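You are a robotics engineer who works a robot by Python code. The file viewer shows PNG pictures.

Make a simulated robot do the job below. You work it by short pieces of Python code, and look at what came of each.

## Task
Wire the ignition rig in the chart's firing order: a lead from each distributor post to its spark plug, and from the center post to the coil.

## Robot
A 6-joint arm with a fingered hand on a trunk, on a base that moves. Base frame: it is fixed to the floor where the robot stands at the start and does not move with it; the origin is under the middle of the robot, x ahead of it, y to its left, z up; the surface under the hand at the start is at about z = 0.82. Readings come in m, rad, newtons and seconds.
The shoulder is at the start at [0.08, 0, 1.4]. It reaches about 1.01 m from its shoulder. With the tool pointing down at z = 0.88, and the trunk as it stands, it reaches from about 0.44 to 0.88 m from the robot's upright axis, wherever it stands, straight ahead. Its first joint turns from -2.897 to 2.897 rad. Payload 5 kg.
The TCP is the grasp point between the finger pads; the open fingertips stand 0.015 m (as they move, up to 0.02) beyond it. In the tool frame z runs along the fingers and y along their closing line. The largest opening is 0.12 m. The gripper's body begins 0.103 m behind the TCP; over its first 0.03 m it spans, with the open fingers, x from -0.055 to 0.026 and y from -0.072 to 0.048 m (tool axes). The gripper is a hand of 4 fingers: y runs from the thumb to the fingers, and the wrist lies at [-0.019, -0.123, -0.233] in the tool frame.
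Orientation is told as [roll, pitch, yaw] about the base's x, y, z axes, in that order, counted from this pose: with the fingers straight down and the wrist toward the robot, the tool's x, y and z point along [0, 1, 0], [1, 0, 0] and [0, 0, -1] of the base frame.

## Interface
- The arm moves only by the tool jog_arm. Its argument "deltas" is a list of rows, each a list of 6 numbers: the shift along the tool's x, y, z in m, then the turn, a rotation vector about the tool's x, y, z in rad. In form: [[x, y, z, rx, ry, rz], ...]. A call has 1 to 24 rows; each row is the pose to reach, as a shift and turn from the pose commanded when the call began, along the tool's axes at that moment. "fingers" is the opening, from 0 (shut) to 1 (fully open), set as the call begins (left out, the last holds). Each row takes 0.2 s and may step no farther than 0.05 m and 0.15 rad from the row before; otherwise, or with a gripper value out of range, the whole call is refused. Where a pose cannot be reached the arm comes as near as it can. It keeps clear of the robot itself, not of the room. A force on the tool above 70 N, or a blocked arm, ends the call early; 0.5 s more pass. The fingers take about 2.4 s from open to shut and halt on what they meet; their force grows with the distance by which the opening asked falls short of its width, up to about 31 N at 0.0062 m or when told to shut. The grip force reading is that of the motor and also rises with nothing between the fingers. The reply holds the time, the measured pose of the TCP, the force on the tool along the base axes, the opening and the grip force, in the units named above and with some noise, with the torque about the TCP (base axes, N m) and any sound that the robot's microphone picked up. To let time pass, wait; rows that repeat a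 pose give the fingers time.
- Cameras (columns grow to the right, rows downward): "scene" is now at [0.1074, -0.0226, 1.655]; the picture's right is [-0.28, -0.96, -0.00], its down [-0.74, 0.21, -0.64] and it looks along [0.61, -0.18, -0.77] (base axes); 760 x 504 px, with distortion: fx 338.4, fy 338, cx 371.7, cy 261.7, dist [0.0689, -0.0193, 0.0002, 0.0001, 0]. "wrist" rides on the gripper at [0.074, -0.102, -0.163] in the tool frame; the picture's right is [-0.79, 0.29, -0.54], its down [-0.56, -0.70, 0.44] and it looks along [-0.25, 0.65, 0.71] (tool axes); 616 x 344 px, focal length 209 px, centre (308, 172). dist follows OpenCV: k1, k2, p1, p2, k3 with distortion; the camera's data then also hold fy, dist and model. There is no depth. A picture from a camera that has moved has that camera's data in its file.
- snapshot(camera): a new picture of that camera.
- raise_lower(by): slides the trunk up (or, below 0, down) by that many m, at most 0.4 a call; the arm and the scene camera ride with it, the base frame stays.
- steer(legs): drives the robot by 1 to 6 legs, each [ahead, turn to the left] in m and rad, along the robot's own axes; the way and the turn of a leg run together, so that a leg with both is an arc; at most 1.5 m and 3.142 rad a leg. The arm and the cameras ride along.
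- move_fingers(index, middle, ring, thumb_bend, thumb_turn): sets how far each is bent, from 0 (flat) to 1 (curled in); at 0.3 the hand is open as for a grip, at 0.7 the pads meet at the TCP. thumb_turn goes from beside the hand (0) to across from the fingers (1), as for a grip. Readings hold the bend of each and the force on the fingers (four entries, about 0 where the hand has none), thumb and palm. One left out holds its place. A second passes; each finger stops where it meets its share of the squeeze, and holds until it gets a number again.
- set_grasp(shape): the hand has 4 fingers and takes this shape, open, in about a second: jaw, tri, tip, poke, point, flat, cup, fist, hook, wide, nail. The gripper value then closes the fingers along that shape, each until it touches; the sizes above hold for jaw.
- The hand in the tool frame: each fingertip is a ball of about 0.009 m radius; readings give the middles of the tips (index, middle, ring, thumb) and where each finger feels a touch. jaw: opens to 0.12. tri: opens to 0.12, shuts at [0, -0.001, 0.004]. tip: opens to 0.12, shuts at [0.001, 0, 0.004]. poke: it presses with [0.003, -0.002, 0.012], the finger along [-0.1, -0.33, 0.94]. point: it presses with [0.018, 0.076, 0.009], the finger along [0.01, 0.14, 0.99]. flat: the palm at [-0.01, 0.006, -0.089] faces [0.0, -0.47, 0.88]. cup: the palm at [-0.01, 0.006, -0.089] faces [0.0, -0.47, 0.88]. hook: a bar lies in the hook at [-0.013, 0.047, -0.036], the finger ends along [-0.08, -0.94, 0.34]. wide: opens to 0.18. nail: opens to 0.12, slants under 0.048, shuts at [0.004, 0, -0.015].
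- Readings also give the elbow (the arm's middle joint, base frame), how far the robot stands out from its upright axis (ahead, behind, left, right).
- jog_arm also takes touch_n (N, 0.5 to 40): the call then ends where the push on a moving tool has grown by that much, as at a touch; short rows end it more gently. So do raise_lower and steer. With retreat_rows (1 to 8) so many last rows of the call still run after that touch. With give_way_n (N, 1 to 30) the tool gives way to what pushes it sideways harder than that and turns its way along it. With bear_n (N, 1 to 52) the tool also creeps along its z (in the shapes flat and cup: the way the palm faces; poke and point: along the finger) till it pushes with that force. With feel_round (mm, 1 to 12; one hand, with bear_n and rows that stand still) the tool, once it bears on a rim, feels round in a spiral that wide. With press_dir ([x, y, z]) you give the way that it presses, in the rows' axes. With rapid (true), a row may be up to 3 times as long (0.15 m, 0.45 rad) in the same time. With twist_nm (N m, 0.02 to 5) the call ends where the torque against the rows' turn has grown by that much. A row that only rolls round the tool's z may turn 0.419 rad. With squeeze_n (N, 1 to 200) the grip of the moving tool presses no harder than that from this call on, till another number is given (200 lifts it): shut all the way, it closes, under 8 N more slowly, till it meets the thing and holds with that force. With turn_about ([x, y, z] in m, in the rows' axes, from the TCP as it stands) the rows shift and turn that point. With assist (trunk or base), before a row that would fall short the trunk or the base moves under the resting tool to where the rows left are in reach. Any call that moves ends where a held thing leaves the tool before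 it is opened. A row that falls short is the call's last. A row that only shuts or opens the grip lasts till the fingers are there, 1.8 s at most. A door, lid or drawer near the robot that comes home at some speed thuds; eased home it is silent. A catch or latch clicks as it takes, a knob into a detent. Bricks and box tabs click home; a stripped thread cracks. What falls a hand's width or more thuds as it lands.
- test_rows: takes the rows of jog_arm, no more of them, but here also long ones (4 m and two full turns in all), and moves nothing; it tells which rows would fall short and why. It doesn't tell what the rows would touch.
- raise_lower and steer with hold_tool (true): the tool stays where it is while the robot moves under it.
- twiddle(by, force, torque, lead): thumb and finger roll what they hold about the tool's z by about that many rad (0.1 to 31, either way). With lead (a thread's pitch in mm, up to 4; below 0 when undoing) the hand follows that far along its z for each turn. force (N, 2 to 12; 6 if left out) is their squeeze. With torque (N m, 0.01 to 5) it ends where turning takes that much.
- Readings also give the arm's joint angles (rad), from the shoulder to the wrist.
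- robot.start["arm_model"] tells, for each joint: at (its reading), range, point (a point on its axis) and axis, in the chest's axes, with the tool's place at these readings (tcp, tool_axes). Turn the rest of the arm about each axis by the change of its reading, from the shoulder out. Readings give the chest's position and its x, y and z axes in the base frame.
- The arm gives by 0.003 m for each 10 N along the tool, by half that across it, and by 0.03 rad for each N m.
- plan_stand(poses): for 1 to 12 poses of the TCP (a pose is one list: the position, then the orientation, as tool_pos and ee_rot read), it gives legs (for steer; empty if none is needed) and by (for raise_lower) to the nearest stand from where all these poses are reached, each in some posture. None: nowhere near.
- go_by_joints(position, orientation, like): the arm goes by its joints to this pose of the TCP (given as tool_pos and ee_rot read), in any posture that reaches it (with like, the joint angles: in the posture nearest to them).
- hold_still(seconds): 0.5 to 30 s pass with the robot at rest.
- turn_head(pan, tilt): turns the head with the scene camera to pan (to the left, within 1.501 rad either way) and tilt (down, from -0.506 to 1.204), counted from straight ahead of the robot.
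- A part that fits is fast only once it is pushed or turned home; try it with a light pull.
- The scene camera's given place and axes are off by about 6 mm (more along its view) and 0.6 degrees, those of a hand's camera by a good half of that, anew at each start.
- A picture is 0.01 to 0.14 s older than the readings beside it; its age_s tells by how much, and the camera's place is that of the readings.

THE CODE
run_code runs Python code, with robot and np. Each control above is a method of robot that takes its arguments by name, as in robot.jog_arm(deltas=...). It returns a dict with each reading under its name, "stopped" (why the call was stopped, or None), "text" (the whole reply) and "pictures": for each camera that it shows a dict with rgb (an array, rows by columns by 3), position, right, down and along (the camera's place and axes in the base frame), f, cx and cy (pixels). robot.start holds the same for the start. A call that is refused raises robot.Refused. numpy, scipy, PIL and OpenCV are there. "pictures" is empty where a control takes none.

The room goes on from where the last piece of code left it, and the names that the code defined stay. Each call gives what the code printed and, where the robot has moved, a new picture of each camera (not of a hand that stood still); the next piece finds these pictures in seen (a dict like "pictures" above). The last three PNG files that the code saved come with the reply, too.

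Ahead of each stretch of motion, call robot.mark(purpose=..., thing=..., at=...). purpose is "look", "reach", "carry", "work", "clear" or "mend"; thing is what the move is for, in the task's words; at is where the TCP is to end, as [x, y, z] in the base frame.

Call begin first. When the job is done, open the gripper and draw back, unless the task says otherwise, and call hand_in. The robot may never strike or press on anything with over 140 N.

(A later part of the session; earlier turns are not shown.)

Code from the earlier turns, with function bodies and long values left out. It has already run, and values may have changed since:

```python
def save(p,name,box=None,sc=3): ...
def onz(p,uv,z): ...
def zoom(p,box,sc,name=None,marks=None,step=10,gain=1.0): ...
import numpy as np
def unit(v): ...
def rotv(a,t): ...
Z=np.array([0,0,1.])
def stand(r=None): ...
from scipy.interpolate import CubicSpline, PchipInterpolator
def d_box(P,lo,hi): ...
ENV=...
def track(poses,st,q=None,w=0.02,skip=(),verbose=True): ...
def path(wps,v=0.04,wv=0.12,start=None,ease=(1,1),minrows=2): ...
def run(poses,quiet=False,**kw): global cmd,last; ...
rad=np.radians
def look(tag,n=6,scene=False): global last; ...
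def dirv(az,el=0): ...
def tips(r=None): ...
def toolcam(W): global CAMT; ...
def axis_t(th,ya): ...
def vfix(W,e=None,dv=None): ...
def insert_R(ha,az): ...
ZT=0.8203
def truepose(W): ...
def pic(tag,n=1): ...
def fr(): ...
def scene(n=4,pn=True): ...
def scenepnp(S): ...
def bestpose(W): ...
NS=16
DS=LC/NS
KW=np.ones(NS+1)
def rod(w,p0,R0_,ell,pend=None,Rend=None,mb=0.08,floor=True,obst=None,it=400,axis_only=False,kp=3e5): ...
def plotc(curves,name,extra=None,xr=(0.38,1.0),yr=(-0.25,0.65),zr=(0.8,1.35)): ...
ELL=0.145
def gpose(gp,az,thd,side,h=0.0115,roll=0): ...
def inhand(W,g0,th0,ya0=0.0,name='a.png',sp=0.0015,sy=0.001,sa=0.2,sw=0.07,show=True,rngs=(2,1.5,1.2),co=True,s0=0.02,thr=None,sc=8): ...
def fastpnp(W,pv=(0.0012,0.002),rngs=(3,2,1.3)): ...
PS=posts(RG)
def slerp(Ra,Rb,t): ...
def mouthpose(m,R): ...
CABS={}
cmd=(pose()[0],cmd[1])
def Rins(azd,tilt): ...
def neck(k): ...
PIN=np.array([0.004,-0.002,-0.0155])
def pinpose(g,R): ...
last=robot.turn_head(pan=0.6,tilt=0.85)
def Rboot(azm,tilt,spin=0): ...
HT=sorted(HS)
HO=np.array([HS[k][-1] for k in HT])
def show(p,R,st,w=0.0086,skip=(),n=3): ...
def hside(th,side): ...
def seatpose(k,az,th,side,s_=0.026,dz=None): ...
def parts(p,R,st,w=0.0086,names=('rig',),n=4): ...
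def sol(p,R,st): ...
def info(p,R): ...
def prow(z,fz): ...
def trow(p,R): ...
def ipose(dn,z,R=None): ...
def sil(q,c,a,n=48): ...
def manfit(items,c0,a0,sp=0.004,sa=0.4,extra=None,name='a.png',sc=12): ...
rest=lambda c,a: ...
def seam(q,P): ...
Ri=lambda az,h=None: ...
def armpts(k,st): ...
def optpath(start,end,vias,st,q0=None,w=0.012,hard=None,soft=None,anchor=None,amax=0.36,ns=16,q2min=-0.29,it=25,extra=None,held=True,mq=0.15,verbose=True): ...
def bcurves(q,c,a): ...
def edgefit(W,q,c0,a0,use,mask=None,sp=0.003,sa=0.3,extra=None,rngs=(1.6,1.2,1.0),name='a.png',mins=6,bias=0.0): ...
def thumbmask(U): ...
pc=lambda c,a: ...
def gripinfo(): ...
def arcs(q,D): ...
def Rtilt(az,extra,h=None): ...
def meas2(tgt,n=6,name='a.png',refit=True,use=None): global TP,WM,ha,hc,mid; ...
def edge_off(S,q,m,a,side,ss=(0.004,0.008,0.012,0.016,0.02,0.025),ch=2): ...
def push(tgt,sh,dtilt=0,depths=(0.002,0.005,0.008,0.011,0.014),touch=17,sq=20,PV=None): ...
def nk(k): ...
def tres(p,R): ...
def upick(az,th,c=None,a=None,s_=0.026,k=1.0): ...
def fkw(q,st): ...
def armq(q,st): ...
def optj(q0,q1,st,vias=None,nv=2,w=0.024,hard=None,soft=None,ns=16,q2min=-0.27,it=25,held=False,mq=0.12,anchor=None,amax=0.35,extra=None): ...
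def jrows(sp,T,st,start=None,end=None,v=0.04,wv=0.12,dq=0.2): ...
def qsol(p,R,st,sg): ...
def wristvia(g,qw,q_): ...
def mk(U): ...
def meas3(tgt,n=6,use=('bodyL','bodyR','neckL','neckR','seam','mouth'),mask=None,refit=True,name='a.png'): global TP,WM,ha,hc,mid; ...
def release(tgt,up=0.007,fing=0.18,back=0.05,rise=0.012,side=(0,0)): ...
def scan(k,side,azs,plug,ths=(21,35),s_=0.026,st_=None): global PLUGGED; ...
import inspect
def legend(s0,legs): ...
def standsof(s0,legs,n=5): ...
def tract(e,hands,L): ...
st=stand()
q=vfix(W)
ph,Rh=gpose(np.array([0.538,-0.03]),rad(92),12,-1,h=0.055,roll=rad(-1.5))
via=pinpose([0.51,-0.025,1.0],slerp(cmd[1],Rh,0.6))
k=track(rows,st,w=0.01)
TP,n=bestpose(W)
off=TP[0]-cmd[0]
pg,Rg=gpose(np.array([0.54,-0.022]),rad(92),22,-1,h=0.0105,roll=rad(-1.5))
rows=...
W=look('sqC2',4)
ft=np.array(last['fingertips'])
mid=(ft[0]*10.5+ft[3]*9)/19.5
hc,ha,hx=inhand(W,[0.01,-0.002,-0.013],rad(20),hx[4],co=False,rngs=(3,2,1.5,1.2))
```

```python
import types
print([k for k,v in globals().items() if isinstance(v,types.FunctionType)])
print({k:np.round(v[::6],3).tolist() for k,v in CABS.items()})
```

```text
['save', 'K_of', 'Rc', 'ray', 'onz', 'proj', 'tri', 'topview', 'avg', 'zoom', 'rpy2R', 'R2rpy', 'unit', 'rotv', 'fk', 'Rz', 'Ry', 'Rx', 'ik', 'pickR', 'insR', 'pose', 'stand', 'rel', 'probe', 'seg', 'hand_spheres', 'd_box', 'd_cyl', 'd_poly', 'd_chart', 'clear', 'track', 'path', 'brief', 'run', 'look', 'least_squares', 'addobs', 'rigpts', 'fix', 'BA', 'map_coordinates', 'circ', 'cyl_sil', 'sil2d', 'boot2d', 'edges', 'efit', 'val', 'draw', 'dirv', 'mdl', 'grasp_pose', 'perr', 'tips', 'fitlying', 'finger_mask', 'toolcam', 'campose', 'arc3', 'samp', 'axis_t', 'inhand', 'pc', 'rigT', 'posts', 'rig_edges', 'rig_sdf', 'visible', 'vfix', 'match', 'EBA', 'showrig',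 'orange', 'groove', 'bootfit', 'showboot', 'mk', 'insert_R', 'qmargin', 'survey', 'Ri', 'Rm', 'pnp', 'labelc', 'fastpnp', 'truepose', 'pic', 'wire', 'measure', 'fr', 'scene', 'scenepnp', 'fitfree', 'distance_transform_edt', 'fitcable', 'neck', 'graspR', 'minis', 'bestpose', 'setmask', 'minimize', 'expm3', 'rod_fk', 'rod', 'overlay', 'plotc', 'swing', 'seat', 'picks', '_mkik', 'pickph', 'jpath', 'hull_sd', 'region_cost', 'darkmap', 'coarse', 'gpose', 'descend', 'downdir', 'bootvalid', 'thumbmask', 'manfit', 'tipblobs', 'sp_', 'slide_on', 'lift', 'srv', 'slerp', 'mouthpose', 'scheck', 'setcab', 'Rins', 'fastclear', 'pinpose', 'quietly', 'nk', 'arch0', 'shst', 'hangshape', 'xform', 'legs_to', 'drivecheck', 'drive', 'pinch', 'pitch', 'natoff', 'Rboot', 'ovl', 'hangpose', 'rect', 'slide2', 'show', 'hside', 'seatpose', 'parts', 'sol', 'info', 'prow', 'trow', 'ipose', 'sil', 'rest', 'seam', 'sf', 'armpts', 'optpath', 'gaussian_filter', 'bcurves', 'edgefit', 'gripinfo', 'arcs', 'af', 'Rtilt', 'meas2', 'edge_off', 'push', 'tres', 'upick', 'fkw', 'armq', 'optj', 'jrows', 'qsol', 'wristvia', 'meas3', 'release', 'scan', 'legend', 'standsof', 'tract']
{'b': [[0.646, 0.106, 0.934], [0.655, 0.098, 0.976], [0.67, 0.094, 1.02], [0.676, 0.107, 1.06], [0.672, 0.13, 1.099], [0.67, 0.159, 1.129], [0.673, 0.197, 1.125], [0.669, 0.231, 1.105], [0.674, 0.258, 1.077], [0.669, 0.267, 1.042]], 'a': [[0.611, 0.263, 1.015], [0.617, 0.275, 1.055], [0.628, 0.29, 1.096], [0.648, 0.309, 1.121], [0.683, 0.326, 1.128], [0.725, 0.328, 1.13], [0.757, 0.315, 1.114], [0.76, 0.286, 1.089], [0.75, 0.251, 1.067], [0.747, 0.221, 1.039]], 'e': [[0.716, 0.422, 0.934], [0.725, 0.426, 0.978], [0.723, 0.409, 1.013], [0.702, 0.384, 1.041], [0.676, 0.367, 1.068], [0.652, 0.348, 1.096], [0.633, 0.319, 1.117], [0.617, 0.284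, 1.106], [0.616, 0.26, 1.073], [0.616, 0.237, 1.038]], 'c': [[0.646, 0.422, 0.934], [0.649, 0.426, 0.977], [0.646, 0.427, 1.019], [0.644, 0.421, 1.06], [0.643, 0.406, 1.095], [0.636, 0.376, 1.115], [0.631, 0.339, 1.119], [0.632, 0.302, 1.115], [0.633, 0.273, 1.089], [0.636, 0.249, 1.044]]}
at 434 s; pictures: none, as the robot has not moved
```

```python
print(NS,DS,ELL,KW[:3],KW[-2:])
def obstf(names,pin=None,kp=3e5,r=0.0035,k=1e5,skip=2):
    def ob(P):
        E=0;F=np.zeros_like(P);Q=P[skip:-1];Qm=(P[skip-1:-2]+P[skip:-1])/2
        for n in names:
            for X,w in((Q,0),(Qm,1)):
                d=ENV[n](X)-r;i=np.where(d<0)[0]
                if len(i):
                    g=np.stack([(ENV[n](X[i]+np.eye(3)[j]*1e-4)-r-d[i])/1e-4 for j in range(3)],1);E+=0.5*k*(d[i]**2).sum();f_=k*d[i,None]*g
                    if w: F[skip+i]+=f_/2;F[skip+i-1]+=f_/2
                    else: F[skip+i]+=f_
        if pin is not None: d=P[-2]-pin;E+=0.5*kp*d@d;F[-2]+=kp*d
        return E,F
    return ob
def simrod(neckp,axis,ball,az0,names=(),w0=None,it=1500):
    z_=-unit(axis);d=dirv(rad(az0));y_=unit(np.cross(z_,d));Rb=np.array([np.cross(y_,z_),y_,z_]).T
    w=np.zeros((len(KW),3));w[:6,1]=0.33;w[6:-1,1]=0.03
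    w,P,Rs=rod(w if w0 is None else w0,np.array(neckp),Rb,ELL,floor=False,obst=obstf(names,ball),it=it,mb=0)
    Wt=NS*DS/ELL**3;F=(3e5*(P[-2]-ball)/Wt) if ball is not None else None
    M=Rb@w[0]/DS
    return w,P[:-1],F,M
cur=[]
for az,dist,zb in[(212,0.2,0.87),(212,0.23,0.87),(212,0.23,0.835),(215,0.26,0.83),(180,0.17,0.87),(180,0.2,0.835),(238,0.28,0.835),(248,0.31,0.83),(248,0.34,0.83)]:
    ball=np.r_[(PS['P3']+dirv(rad(az))*dist)[:2],zb]
    w,P,F,M=simrod(neck('P3'),-Z,ball,min(az,200),('cab_a','cab_c','cab_e','rig'))
    print(az,dist,np.round(ball,3),'force on boot/cable weight: out %.2f side %.2f z %.2f'%(F@dirv(rad(az)),F@dirv(rad(az+90)),F[2]),'M %.0f az %.0f'%(np.linalg.norm(M[:2]),np.degrees(np.arctan2(M[1],M[0]))-90),'apex %.3f'%P[:,2].max());cur.append((P,(255,0,0)))
w,P,F,M=simrod([0,0,2.],dirv(0,rad(-45)),None,180);print('hang45 M',np.linalg.norm(M),P[-1]-[0,0,2])
plotc(cur+[(C,(255,150,0)) for C in CABS.values()],'a.png')
```

```text
16 0.02625 0.145 [2. 1. 1.] [1. 2.]
212 0.2 [0.474 0.19  0.87 ] force on boot/cable weight: out 0.31 side -0.01 z -0.45 M 6 az -163 apex 1.094
212 0.23 [0.448 0.174 0.87 ] force on boot/cable weight: out 0.28 side -0.01 z -0.40 M 6 az -162 apex 1.090
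212 0.23 [0.448 0.174 0.835] force on boot/cable weight: out 0.19 side -0.02 z -0.25 M 8 az -157 apex 1.076
215 0.26 [0.43  0.147 0.83 ] force on boot/cable weight: out 0.07 side -0.02 z -0.10 M 10 az -152 apex 1.067
180 0.17 [0.473 0.296 0.87 ] force on boot/cable weight: out 0.31 side -0.00 z -0.52 M 5 az -180 apex 1.096
180 0.2 [0.443 0.296 0.835] force on boot/cable weight: out 0.24 side -0.00 z -0.33 M 7 az -180 apex 1.080
238 0.28 [0.495 0.059 0.835] force on boot/cable weight: out -0.03 side -0.03 z -0.01 M 10 az -132 apex 1.063
248 0.31 [0.527 0.009 0.83 ] force on boot/cable weight: out -0.64 side -0.09 z 0.49 M 15 az -125 apex 1.051
248 0.34 [ 0.516 -0.019  0.83 ] force on boot/cable weight: out -2.67 side -0.14 z 1.79 M 22 az -121 apex 1.038
hang45 M 9.789331728738793 [-0.2255 -0.     -0.2866]
at 434 s; pictures: a.png
```

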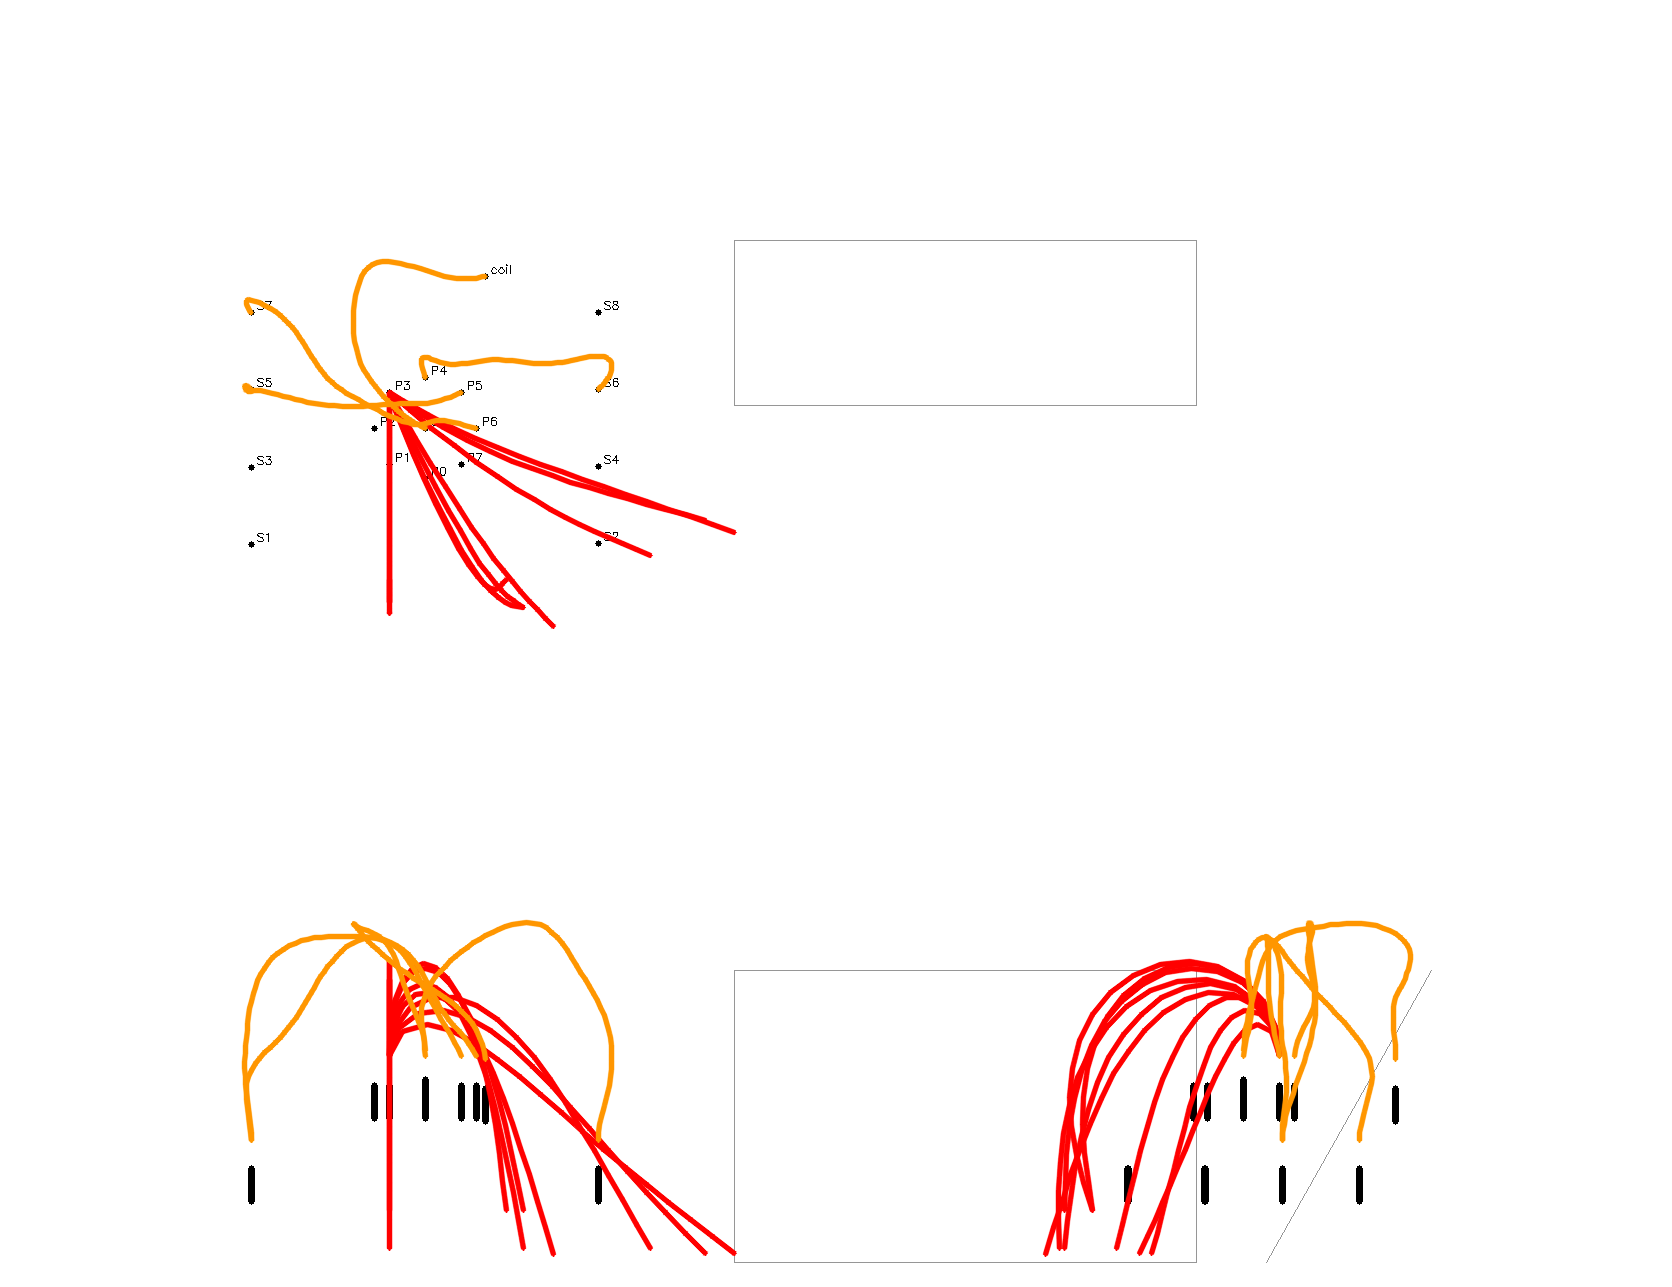

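```python
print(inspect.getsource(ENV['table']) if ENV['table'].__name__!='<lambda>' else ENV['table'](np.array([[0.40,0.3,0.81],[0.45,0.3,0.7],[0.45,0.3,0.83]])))
ENV['edge']=lambda P:d_box(P,[0.41,-0.645,0.79],[1.13,0.645,ZT])
def simhang(neckp,axis,az0,names=(),it=2500,c0=0.3):
    z_=-unit(axis);d=dirv(rad(az0));y_=unit(np.cross(z_,d));Rb=np.array([np.cross(y_,z_),y_,z_]).T
    w=np.zeros((len(KW),3));w[:6,1]=c0;w[6:-1,1]=0.06
    o0=obstf(names)
    def ob(P):
        E,F=o0(P);d=P[-2]-np.array([0.395,P[-2][1],P[-2][2]]);x=max(d[0],0);E+=0.5*3e5*x*x;F[-2,0]+=3e5*x;E+=0.08/ELL**3*P[-2][2];F[-2,2]+=0.08/ELL**3
        return E,F
    w,P,Rs=rod(w,np.array(neckp),Rb,ELL,floor=False,obst=ob,it=it,mb=0);return P[:-1],Rb@w[0]/DS
P,M=simhang(neck('P3'),-Z,185);print(np.round(P[::2],3),M)
del ENV['edge']
st=stand()
for zz in(0.76,0.79):
  for az in(-20,0,15):
    R_=Rins(az,25);p=np.array([0.40,0.28,zz])-R_@PIN;print(az,end='');show(p,R_,(st[0],st[1],st[2],1.555),w=0.024)
```

```text
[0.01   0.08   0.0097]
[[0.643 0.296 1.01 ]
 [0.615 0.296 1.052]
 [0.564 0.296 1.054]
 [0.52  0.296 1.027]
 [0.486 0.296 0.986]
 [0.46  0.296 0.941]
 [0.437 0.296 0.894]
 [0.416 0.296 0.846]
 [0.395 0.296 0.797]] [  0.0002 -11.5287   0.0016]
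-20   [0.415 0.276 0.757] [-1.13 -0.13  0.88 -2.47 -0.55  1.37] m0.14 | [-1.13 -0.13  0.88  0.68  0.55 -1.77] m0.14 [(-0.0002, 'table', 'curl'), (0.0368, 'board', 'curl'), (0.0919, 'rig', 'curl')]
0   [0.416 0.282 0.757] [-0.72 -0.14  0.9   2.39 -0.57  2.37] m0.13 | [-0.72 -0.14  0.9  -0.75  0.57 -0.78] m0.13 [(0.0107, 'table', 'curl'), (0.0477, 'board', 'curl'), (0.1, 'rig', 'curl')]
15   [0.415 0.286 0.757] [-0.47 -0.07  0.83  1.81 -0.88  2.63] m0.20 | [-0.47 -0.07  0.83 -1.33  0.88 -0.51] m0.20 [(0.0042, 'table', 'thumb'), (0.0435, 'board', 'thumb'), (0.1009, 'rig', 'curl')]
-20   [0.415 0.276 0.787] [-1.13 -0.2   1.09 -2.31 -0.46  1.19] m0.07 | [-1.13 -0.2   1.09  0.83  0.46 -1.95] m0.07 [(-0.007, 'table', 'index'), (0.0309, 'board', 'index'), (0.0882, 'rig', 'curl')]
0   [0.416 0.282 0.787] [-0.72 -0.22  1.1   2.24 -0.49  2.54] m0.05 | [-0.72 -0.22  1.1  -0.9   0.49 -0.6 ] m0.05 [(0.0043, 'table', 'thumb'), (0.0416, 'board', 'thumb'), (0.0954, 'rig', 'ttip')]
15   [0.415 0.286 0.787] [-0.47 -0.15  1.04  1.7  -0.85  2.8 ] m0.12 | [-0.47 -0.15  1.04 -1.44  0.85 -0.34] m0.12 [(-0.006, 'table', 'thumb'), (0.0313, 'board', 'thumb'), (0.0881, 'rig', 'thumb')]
at 434 s; pictures: none, as the robot has not moved
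```

```python
hx[3]=rad(20);hx[4]=rad(-4);ha=axis_t(hx[3],hx[4]);hc=mid+ha*0.0268+[0,0,0.001]
st=stand()
WP=[((0.535,-0.015,0.87),92,88,15),((0.53,0.0,0.98),92,78,58),((0.52,0.06,1.14),85,55,85),((0.52,0.17,1.22),60,42,88),((0.525,0.29,1.17),27,33,88),((0.555,0.335,1.055),17,28,88)]
for g,azm,tilt,spin in WP:
    p,R=pinpose(g,Rboot(azm,tilt,spin));print(info(p,R));show(p,R,st,w=0.009)
for az in(-75,-70,-65,-60):
    R_=insert_R(ha,rad(az));p,_=mouthpose(PS['P3']+[0,0,-0.015],R_);print(az,parts(p,R_,st,names=('rig','cab_a','cab_c','cab_e','cab_b'),n=5),sol(p,R_,st))
    p,_=mouthpose(PS['P3']+[0,0,0.008],R_);print('   ',parts(p,R_,st,names=('rig','cab_a','cab_c','cab_e','cab_b'),n=5))
```

```text
boot azm 96 tilt 88 | fingers az 56 down 66
   [ 0.541 -0.013  0.855] [ 0.15  0.1   1.25  0.97 -0.94 -0.99] m0.37 | [ 0.15  0.1   1.25 -2.17  0.94  2.15] m0.37 [(0.0361, 'table', 'thumb'), (0.0552, 'board', 'thumb'), (0.0751, 'chart', 'index')]
boot azm 96 tilt 78 | fingers az 22 down 33
   [0.544 0.001 0.973] [ 0.24 -0.01  1.28  1.82 -1.08 -1.91] m0.26 | [ 0.24 -0.01  1.28 -1.33  1.08  1.23] m0.26 [(0.1091, 'rig', 'thumb'), (0.1208, 'table', 'thumb'), (0.1213, 'board', 'thumb')]
boot azm 90 tilt 55 | fingers az 13 down 16
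   [0.536 0.061 1.139] [ 0.13 -0.14  1.74  1.88 -1.1  -2.16] m0.13 | [ 0.13 -0.14  1.74 -1.26  1.1   0.98] m0.13 [(0.1569, 'cab_b', 'itip'), (0.2035, 'rig', 'thumb'), (0.2099, 'cab_e', 'ttip')]
boot azm 66 tilt 42 | fingers az -14 down 18
   [0.535 0.165 1.219] [-0.54 -0.33  2.22  0.49 -0.15 -1.16] m-0.06 | [-0.54 -0.33  2.22 -2.65  0.15  1.98] m-0.06 [(0.1624, 'cab_b', 'ttip'), (0.1733, 'cab_e', 'itip'), (0.1835, 'cab_c', 'itip')]
boot azm 34 tilt 33 | fingers az -50 down 20
   [0.535 0.277 1.169] [-1.26  0.03  1.81 -1.56 -1.2   0.51] m0.30 | [-1.26  0.03  1.81  1.58  1.2  -2.63] m0.30 [(0.0949, 'cab_e', 'index'), (0.0999, 'cab_c', 'index'), (0.1079, 'cab_a', 'index')]
boot azm 25 tilt 28 | fingers az -62 down 21
   [0.562 0.321 1.054] [-1.3   0.29  1.17 -1.62 -1.42  0.81] m0.56 | [-1.3   0.29  1.17  1.53  1.42 -2.33] m0.56 [(0.0392, 'cab_c', 'index'), (0.0529, 'cab_e', 'index'), (0.0647, 'cab_a', 'index')]
-75 [('cab_e:palm', -3), ('cab_e:curl', 7), ('rig:ttip', 7), ('rig:thumb', 7), ('rig:itip', 9)] [-1.11  0.56  0.72 -1.41 -1.27  0.51] m0.68 | [-1.11  0.56  0.72  1.73  1.27 -2.63] m0.37
    [('cab_e:palm', -19), ('cab_e:curl', -7), ('cab_c:palm', 4), ('cab_e:index', 13), ('rig:thumb', 16)]
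-70 [('cab_e:palm', 0), ('rig:ttip', 7), ('cab_e:curl', 8), ('rig:thumb', 9), ('rig:itip', 9)] [-1.1   0.47  0.86 -1.41 -1.19  0.43] m0.74 | [-1.1   0.47  0.86  1.73  1.19 -2.71] m0.29
    [('cab_e:palm', -15), ('cab_e:curl', -8), ('cab_c:palm', 4), ('rig:thumb', 14), ('cab_a:thumb', 14)]
-65 [('cab_e:palm', 3), ('rig:thumb', 6), ('rig:ttip', 7), ('rig:itip', 9), ('cab_e:curl', 10)] [-1.09  0.4   0.98 -1.4  -1.1   0.37] m0.67 | [-1.09  0.4   0.98  1.74  1.1  -2.77] m0.23
    [('cab_e:palm', -10), ('cab_e:curl', -6), ('cab_c:palm', 6), ('rig:thumb', 11), ('cab_a:thumb', 11)]
-60 [('rig:thumb', 3), ('cab_e:palm', 7), ('rig:ttip', 7), ('rig:itip', 9), ('rig:index', 13)] [-1.08  0.34  1.07 -1.39 -1.01  0.31] m0.61 | [-1.08  0.34  1.07  1.75  1.01 -2.83] m0.17
    [('cab_e:palm', -6), ('cab_e:curl', -3), ('cab_a:thumb', 7), ('rig:thumb', 7), ('cab_c:palm', 8)]
at 434 s; pictures: none, as the robot has not moved
```

```python
def freeend(p,R):
    a=R@ha;t=np.degrees(np.arccos(-a[2]));u=unit(a*[1,1,0]);return p+R@PIN-u*np.interp(t,HT,HO[:,0])+[0,0,np.interp(t,HT,HO[:,1])]
def spinof(R):
    a=R@ha;d=unit(-Z+a*a[2]);d=unit(-Z-a*(-Z@a));f=unit(R[:,2]-a*(R[:,2]@a));return np.degrees(np.arctan2(-(np.cross(d,f)@a),d@f))
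def report(rows,step=3):
    for p,R in rows[::step]+[rows[-1]]: print(np.round(p+R@PIN,3),info(p,R),'spin %.0f'%spinof(R),'free',np.round(freeend(p,R),3))
q0=np.array(last['joint angles'])
Q=[qsol(*pinpose(g,Rboot(azm,tilt,spin)),st,sg) for (g,azm,tilt,spin),sg in zip([((0.535,-0.015,0.875),90,88,15),((0.54,0.0,0.99),88,76,58),((0.55,0.06,1.14),80,55,85),((0.54,0.29,1.17),22,33,88),((0.555,0.335,1.055),12,28,88)],(1,1,1,-1,-1))]
qm=wristvia(np.array([0.565,0.17,1.215]),[-1.5,0.0,0.85],Q[2]);Q.insert(3,qm);print(np.round(Q,2))
Qs=np.vstack([q0,Q]);d_=np.abs(np.diff(Qs,axis=0)).max(1)**0.7;tk=np.r_[0,np.cumsum(d_)];sp=PchipInterpolator(tk,Qs)
EH=pinpose((0.555,0.335,1.055),Rboot(12,28,88))
rows=jrows(sp,tk[-1],st,end=EH,v=0.03,wv=0.1,dq=0.17);k=track(rows,st,w=0.009);report(rows)
```

```text
[[ 0.14  0.08  0.    1.29 -2.19  0.91  2.2 ]
 [ 0.19 -0.04  0.    1.36 -1.32  0.96  1.22]
 [ 0.05 -0.12  0.    1.72 -1.24  0.94  0.92]
 [-0.56 -0.22  0.    2.06 -1.5   0.    0.85]
 [-1.25  0.1   0.    1.72 -1.58 -1.28  0.52]
 [-1.3   0.35  0.    1.07 -1.61 -1.51  0.84]]
rows 38 joint margin 0.04 (24, 1) max dq 0.17 end q [-1.3   0.35  0.    1.07 -1.61 -1.51  0.84] 
 clear [(0.0075, 'table', 'thumb', 0), (0.0334, 'cab_c', 'index', 35), (0.0427, 'foot', 'index', 0), (0.0448, 'chart', 'index', 0), (0.0467, 'board', 'index', 0), (0.0477, 'cab_e', 'index', 35)]
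[ 0.537 -0.022  0.835] boot azm 96 tilt 91 | fingers az 84 down 68 spin 5 free [ 0.552 -0.169  0.422]
[ 0.531 -0.007  0.879] boot azm 95 tilt 89 | fingers az 51 down 64 spin 19 free [ 0.543 -0.158  0.47 ]
[0.536 0.01  0.924] boot azm 97 tilt 88 | fingers az 37 down 51 spin 35 free [ 0.556 -0.141  0.516]
[0.542 0.005 0.971] boot azm 95 tilt 82 | fingers az 24 down 39 spin 51 free [ 0.556 -0.153  0.571]
[0.541 0.004 1.013] boot azm 91 tilt 70 | fingers az 12 down 31 spin 63 free [ 0.543 -0.168  0.63 ]
[0.55  0.03  1.092] boot azm 87 tilt 60 | fingers az 8 down 22 spin 76 free [ 0.54  -0.15   0.727]
[0.549 0.084 1.157] boot azm 84 tilt 53 | fingers az 8 down 15 spin 86 free [ 0.531 -0.101  0.802]
[0.563 0.144 1.198] boot azm 74 tilt 48 | fingers az -2 down 14 spin 88 free [ 0.512 -0.038  0.853]
[0.564 0.171 1.214] boot azm 61 tilt 47 | fingers az -15 down 15 spin 88 free [0.472 0.004 0.87 ]
[0.567 0.206 1.205] boot azm 49 tilt 44 | fingers az -29 down 16 spin 87 free [0.44  0.061 0.865]
[0.552 0.258 1.187] boot azm 37 tilt 38 | fingers az -45 down 19 spin 85 free [0.395 0.142 0.858]
[0.543 0.306 1.139] boot azm 25 tilt 31 | fingers az -61 down 21 spin 82 free [0.364 0.222 0.823]
[0.553 0.332 1.065] boot azm 21 tilt 28 | fingers az -67 down 21 spin 82 free [0.367 0.262 0.753]
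[0.555 0.335 1.055] boot azm 20 tilt 28 | fingers az -67 down 21 spin 82 free [0.368 0.265 0.743]
at 434 s; pictures: none, as the robot has not moved
```

```python
def chk(tag,name='a.png',n=1):
    global hc,ha,hx,mid,W
    W=pic(tag,n);ft=np.array(last['fingertips']);mid=(ft[0]*10.5+ft[3]*9)/19.5
    hc,ha,hx=inhand(W,hx[:3],hx[3],hx[4],co=False,rngs=(3,2,1.5,1.2),name=name);gripinfo();return np.degrees(hx[3])
robot.mark(purpose="carry",thing="lead for plug 3 to its distributor post",at=list(map(float,EH[0])))
r=run(rows[:19],squeeze_n=18);fr();t_=chk('cC1','b.png')
if t_>8 and not r['stopped']:
    r=run(rows[19:]);fr();t_=chk('cC2',n=4)
S=scene();zoom(S,(230,200,530,470),4,'c.png',step=20)
```

```text
t 438.4 stop None pos [0.565  0.086  1.1598] err [0.2 2.6 2.9] [0.003 0.003 0.004] F [-0.2, -0.1, -1.1] w 0.0086 gf 18.2
   {'touch': [[0.004, 0.0073, -0.0153], None, None, [0.0045, -0.0094, -0.0161]], "joints allow a turn about the tool's z of": [0.873, -2.443]}
  fingers [18.3, 0.0, 0.0, 0.0, 17.4, 0.0] [0.005, 0.0116, -0.0146] [0.0046, -0.016, -0.0169] [[0.004, 0.0073, -0.0153], None, None, [0.0045, -0.0094, -0.0161]]
inhand pt [ 10.6  -1.1 -11.8] th 17.0 yaw 0.5 sd [0.34 0.42 0.64] [1.4 0.9] mouth [29.8 -1.  -5.9] n 36 0 rms 0.10
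s 26.7 off [-0.6 -0.1  1.9] theta 17.0 yaw 0.5
t 443.0 stop None pos [0.5633 0.3205 1.0551] err [2.5 0.5 1.6] [ 0.002 -0.003  0.007] F [0.1, -0.2, -0.5] w 0.0087 gf 18.1
   {'touch': [[0.0048, 0.0064, -0.0152], None, None, [0.0032, -0.0105, -0.0154]], "joints allow a turn about the tool's z of": [0.524, -2.793]}
  fingers [17.6, 0.0, 0.0, 0.0, 18.0, 0.0] [0.0048, 0.0133, -0.0149] [0.0027, -0.0164, -0.0169] [[0.0048, 0.0064, -0.0152], None, None, [0.0032, -0.0105, -0.0154]]
inhand pt [ 11.6  -0.6 -11.2] th 7.0 yaw 3.4 sd [0.39 0.44 0.65] [1.7 1.2] mouth [31.4  0.5 -8.8] n 43 0 rms 0.17
s 28.2 off [-0.4 -0.7  3.6] theta 7.0 yaw 3.4
at 444 s; pictures: scene, wrist, b.png, a.png, c.png
```

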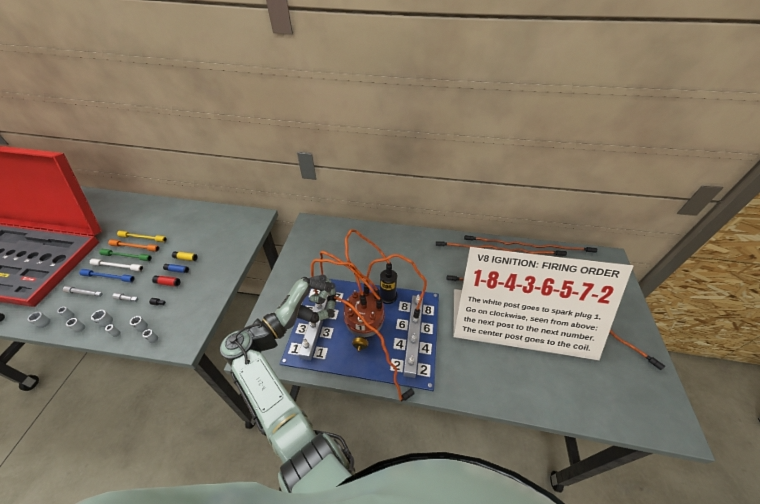

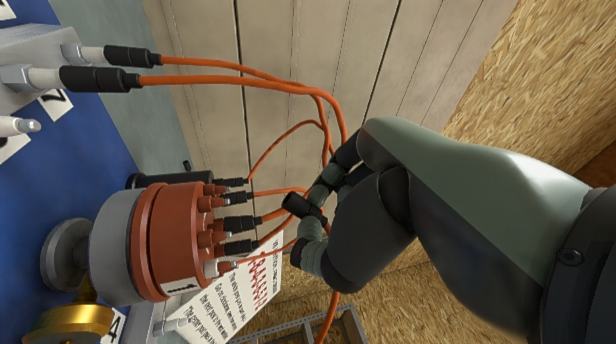

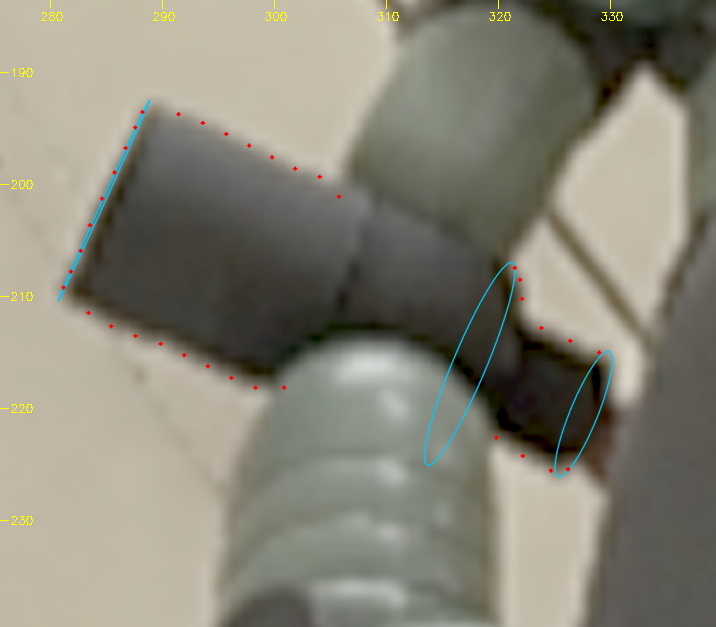

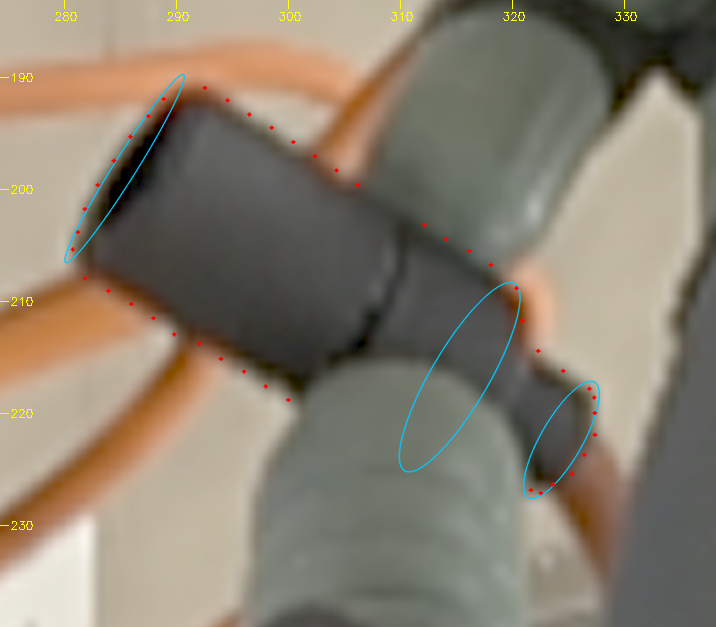

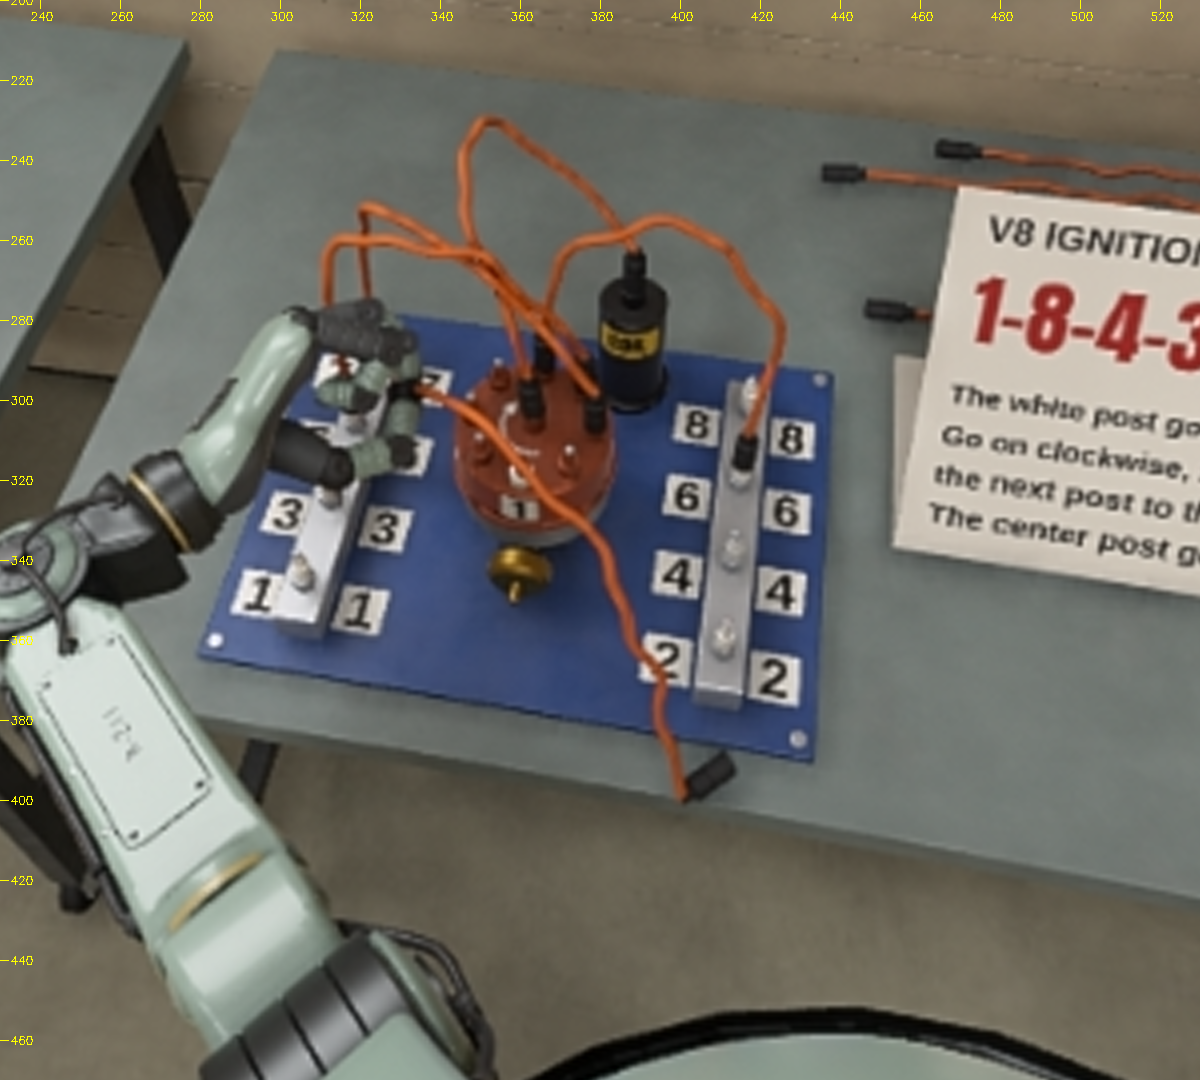

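```python
hc,ha=edgefit(W,toolcam(W),hc,ha,('bodyL','bodyR','neckL','neckR','seam','mouth'),mask=thumbmask,extra=lambda c,a:[((c-a*0.025)[1]-mid[1])/0.0007],rngs=(2,1.5,1.2,1.0));gripinfo()
print(scenepnp(S));qs=vfix(S);print('ball',onz(qs,(400.7,399.5),0.829),'mouth',onz(qs,(412,390.5),0.829));print(info(*cmd))
print(fastpnp(W));TP=truepose(W);print(np.round((TP[0]-cmd[0])*1000,1))
st=stand()
for th in(0,5):
  h_=hside(th,-1)
  for az in(-75,-70,-65,-60,-55):
    o=[]
    for ex in(0,8):
        R_=Rtilt(az,ex,h_);p=PS['P3']+[0,0,-0.015]-R_@(mid+h_*0.027);o.append(parts(p,R_,st,names=('rig','cab_a','cab_c','cab_e','cab_b'),n=3))
    print(th,az,o)
```

```text
mouth [ 31.   -1.9 -12.7] axis [ 0.995 -0.059 -0.075] sd [0.5 0.5 0.8] [1.5 3.5] {'bodyL': (18, -0.04), 'bodyR': (10, 0.03), 'neckL': (4, 0.29), 'seam': (6, 0.0)}
s 26.9 off [0.4 0.1 5.2] theta -4.3 yaw -3.4
(327, 0.1467101166761793)
ball [0.4088 0.1217 0.829 ] mouth [0.4388 0.0931 0.829 ]
boot azm 60 tilt 40 | fingers az -67 down 21
(95, 0.18036213283079233)
[1.6 2.  3.8]
0 -75 [[('rig:cam', -2), ('rig:thumb', 5), ('rig:itip', 7)], [('cab_e:palm', 6), ('rig:itip', 7), ('rig:thumb', 7)]]
0 -70 [[('rig:thumb', 6), ('rig:itip', 7), ('rig:cam', 7)], [('rig:thumb', 4), ('rig:itip', 7), ('rig:ttip', 8)]]
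0 -65 [[('rig:thumb', 4), ('rig:itip', 7), ('rig:ttip', 8)], [('rig:thumb', 1), ('rig:itip', 7), ('rig:ttip', 8)]]
0 -60 [[('rig:thumb', 1), ('rig:itip', 7), ('rig:ttip', 8)], [('rig:thumb', -3), ('rig:itip', 7), ('rig:ttip', 8)]]
0 -55 [[('rig:thumb', -3), ('rig:itip', 7), ('rig:ttip', 8)], [('rig:thumb', -6), ('rig:itip', 7), ('rig:ttip', 8)]]
5 -75 [[('rig:thumb', 7), ('rig:itip', 7), ('rig:ttip', 8)], [('cab_e:palm', 2), ('rig:thumb', 7), ('rig:itip', 7)]]
5 -70 [[('rig:itip', 7), ('rig:thumb', 8), ('rig:ttip', 8)], [('rig:thumb', 4), ('cab_e:palm', 5), ('rig:itip', 7)]]
5 -65 [[('rig:thumb', 4), ('rig:itip', 7), ('rig:ttip', 8)], [('rig:thumb', 0), ('rig:itip', 7), ('rig:ttip', 8)]]
5 -60 [[('rig:thumb', 1), ('rig:itip', 7), ('rig:ttip', 8)], [('rig:thumb', -3), ('rig:itip', 7), ('rig:ttip', 8)]]
5 -55 [[('rig:thumb', -3), ('rig:itip', 7), ('rig:ttip', 8)], [('rig:thumb', -7), ('rig:itip', 7), ('cab_a:thumb', 7)]]
at 444 s; pictures: a.png
```

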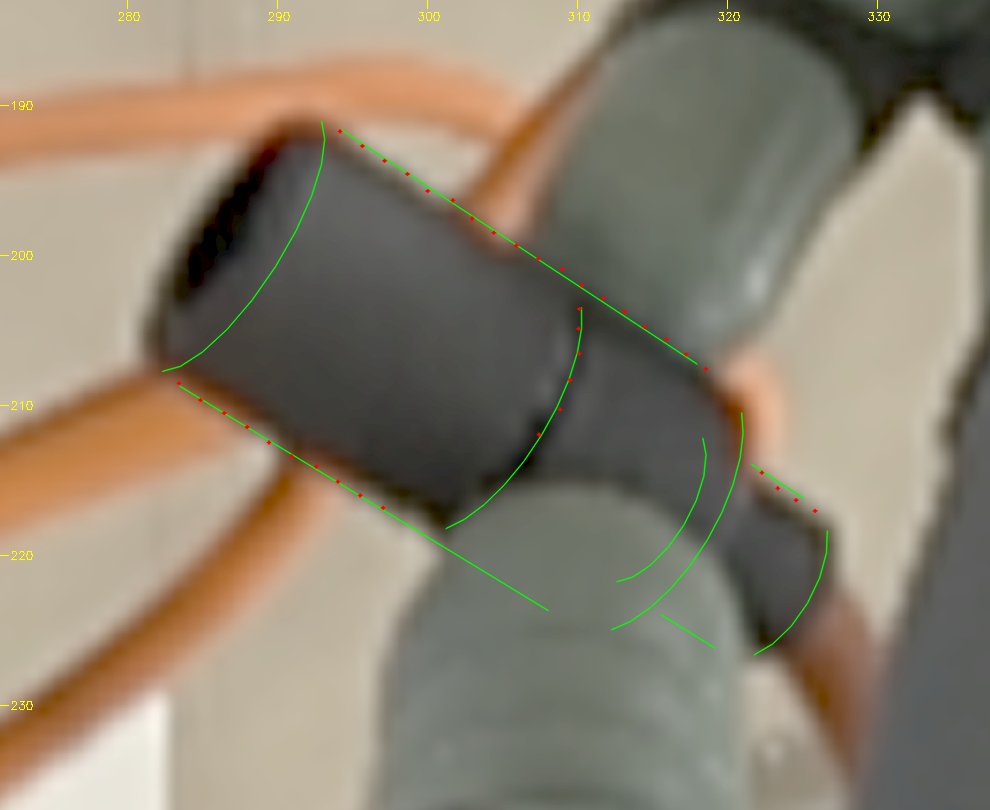

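```python
def Rhand(az,down,roll):
    "side -1 hand: fingers toward az, pitched down, rolled about the fingers so the neck leans to the thumb side"
    R=Rins(az,down);return rotv(R[:,2],rad(-roll))@R
hx[3]=rad(0);hx[4]=rad(-1);ha=axis_t(hx[3],hx[4]);hc=mid+ha*0.027+[0,0,0.002]
R1=Rhand(-22,33,27);E1=pinpose((0.53,0.375,1.065),R1);print(info(*E1),R1[:,1],R1@axis_t(rad(22),0));show(*E1,st,w=0.009)
rows=path([E1],v=0.03,wv=0.11);k=track(rows,st,w=0.009)
n_=np.r_[dirv(rad(-117))[:2]*np.cos(rad(28)),np.sin(rad(28))];nt=R1.T@n_;print('theta_eq',np.degrees(np.arctan2(-nt[2],-nt[0])),np.hypot(nt[0],nt[2]))
```

```text
boot azm -158 tilt 42 | fingers az -22 down 33 [ 0.1045  0.9188 -0.3807] [-0.2836 -0.3394 -0.8969]
   [0.545 0.373 1.059] [-1.05  0.09  1.9  -0.16 -1.17 -1.34] m0.36 | [-1.05  0.09  1.9   2.98  1.17  1.8 ] m-0.12 [(0.0934, 'cab_c', 'curl'), (0.1006, 'cab_e', 'thumb'), (0.1042, 'cab_a', 'thumb')]
rows 17 joint margin 0.30 (11, 1) max dq 0.18 end q [-1.05  0.09  0.    1.9  -0.16 -1.17 -1.34] 
 clear [(0.0382, 'cab_c', 'index', 0), (0.0514, 'cab_e', 'index', 0), (0.0646, 'cab_a', 'index', 0), (0.0742, 'rig', 'ttip', 0), (0.1112, 'cab_b', 'index', 0), (0.152, 'board', 'cam', 0)]
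theta_eq 105.00749366678747 0.33153972230002743
at 444 s; pictures: none, as the robot has not moved
```

```python
def Rhand(az,down,roll):
    "side -1 hand: fingers toward az, pitched down, rolled about the fingers so the neck leans to the thumb side"
    R=Rins(az,down);return rotv(R[:,2],rad(roll))@R
n_=np.r_[dirv(rad(-117))[:2]*np.cos(rad(28)),np.sin(rad(28))]
for az,dn,ro in((-67,21,28),(-35,30,27),(-25,30,27),(-18,28,27),(-10,25,25)):
    R1=Rhand(az,dn,ro);E1=pinpose((0.53,0.375,1.065),R1);nt=R1.T@n_;an=R1@axis_t(rad(22),0)
    print(az,dn,np.round(R1[:,1],2),'theta_eq %.0f %.2f'%(np.degrees(np.arctan2(-nt[2],-nt[0])),np.hypot(nt[0],nt[2])),'lean az %.0f'%np.degrees(np.arctan2(-an[1],-an[0])));show(*E1,st,w=0.009)
```

```text
-67 21 [0.88 0.19 0.44] theta_eq -22 0.96 lean az -164
   [0.536 0.36  1.064] [-1.38  0.37  1.11 -1.55 -1.56  0.69] m0.45 | [-1.38  0.37  1.11  1.59  1.56 -2.45] m0.45 [(0.0608, 'cab_c', 'index'), (0.09, 'cab_e', 'index'), (0.1091, 'cab_a', 'index')]
-35 30 [0.7  0.6  0.39] theta_eq 9 0.82 lean az -113
   [0.543 0.366 1.061] [-1.27  0.02  1.68 -1.26 -0.92  0.37] m0.29 | [-1.27  0.02  1.68  1.88  0.92 -2.77] m0.24 [(0.0819, 'cab_c', 'index'), (0.104, 'cab_e', 'index'), (0.1086, 'rig', 'thumb')]
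-25 30 [0.58 0.71 0.39] theta_eq 19 0.79 lean az -103
   [0.544 0.368 1.061] [-1.2  -0.05  1.76 -1.13 -0.69  0.24] m0.22 | [-1.2  -0.05  1.76  2.01  0.69 -2.9 ] m0.10 [(0.0873, 'cab_c', 'index'), (0.1053, 'rig', 'thumb'), (0.1074, 'cab_e', 'curl')]
-18 28 [0.48 0.78 0.4 ] theta_eq 26 0.79 lean az -100
   [0.545 0.37  1.062] [-1.14 -0.1   1.79 -1.06 -0.51  0.14] m0.17 | [-1.14 -0.1   1.79  2.08  0.51 -3.  ] m0.01 [(0.0911, 'cab_c', 'index'), (0.1012, 'rig', 'thumb'), (0.1106, 'cab_e', 'curl')]
-10 25 [0.33 0.86 0.38] theta_eq 34 0.78 lean az -98
   [0.546 0.372 1.063] [-1.04 -0.13  1.8  -0.79 -0.29 -0.18] m0.14 | [-1.04 -0.13  1.8   2.35  0.29  2.96] m0.04 [(0.0964, 'cab_c', 'index'), (0.0966, 'rig', 'thumb'), (0.1118, 'cab_e', 'curl')]
at 444 s; pictures: none, as the robot has not moved
```

```python
R1=Rhand(-12,30,27);E1=pinpose((0.525,0.385,1.07),R1)
rows=path([E1],v=0.03,wv=0.11);k=track(rows,st,w=0.009)
robot.mark(purpose="mend",thing="lead for plug 3: let the boot swivel back in the pinch",at=list(map(float,E1[0])))
r=run(rows,squeeze_n=11);fr();hx[3]=rad(15);t_=chk('cC3','b.png',n=4)
hc,ha=edgefit(W,toolcam(W),hc,ha,('bodyL','bodyR','neckL','neckR','seam','mouth'),mask=thumbmask,extra=lambda c,a:[((c-a*0.025)[1]-mid[1])/0.0007],rngs=(2,1.5,1.2,1.0));gripinfo()
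S=scene();zoom(S,(230,200,530,470),4,'c.png',step=20)
```

```text
rows 12 joint margin 0.16 (11, 1) max dq 0.17 end q [-1.09 -0.11  0.    1.84 -0.75 -0.43 -0.14] 
 clear [(0.0384, 'cab_c', 'index', 0), (0.0523, 'cab_e', 'index', 0), (0.0655, 'cab_a', 'index', 0), (0.0749, 'rig', 'ttip', 0), (0.1125, 'cab_b', 'index', 0), (0.1532, 'board', 'cam', 0)]
t 446.6 stop None pos [0.5394 0.3814 1.0684] err [-0.9 -0.3  2.3] [-0.004 -0.003  0.003] F [-0.4, -0.1, 0.0] w 0.0091 gf 11.3
   {'touch': [[0.0045, 0.0068, -0.0147], None, None, [0.0029, -0.0095, -0.0157]], "joints allow a turn about the tool's z of": [0.0, 0.0]}
  fingers [12.1, 0.1, 0.1, 0.1, 12.4, 0.0] [0.0051, 0.0122, -0.0133] [0.0027, -0.0164, -0.0169] [[0.0045, 0.0068, -0.0147], None, None, [0.0029, -0.0095, -0.0157]]
inhand pt [ 12.1  -0.4 -11.9] th -10.4 yaw 1.9 sd [0.19 0.35 0.51] [0.8 0.7] mouth [ 31.8   0.3 -15.6] n 45 1 rms 0.10
s 27.5 off [0.8 0.3 4.4] theta -10.4 yaw 1.9
mouth [ 31.8   0.3 -15.7] axis [ 0.982  0.035 -0.187] sd [0.5 0.4 0.6] [0.7 1.5] {'bodyL': (16, 0.01), 'bodyR': (12, 0.01), 'neckL': (4, 0.03), 'seam': (6, 0.02), 'mouth': (5, -0.0)}
s 27.5 off [0.8 0.3 4.4] theta -10.8 yaw 2.0
at 448 s; pictures: scene, wrist, b.png, a.png, c.png
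```

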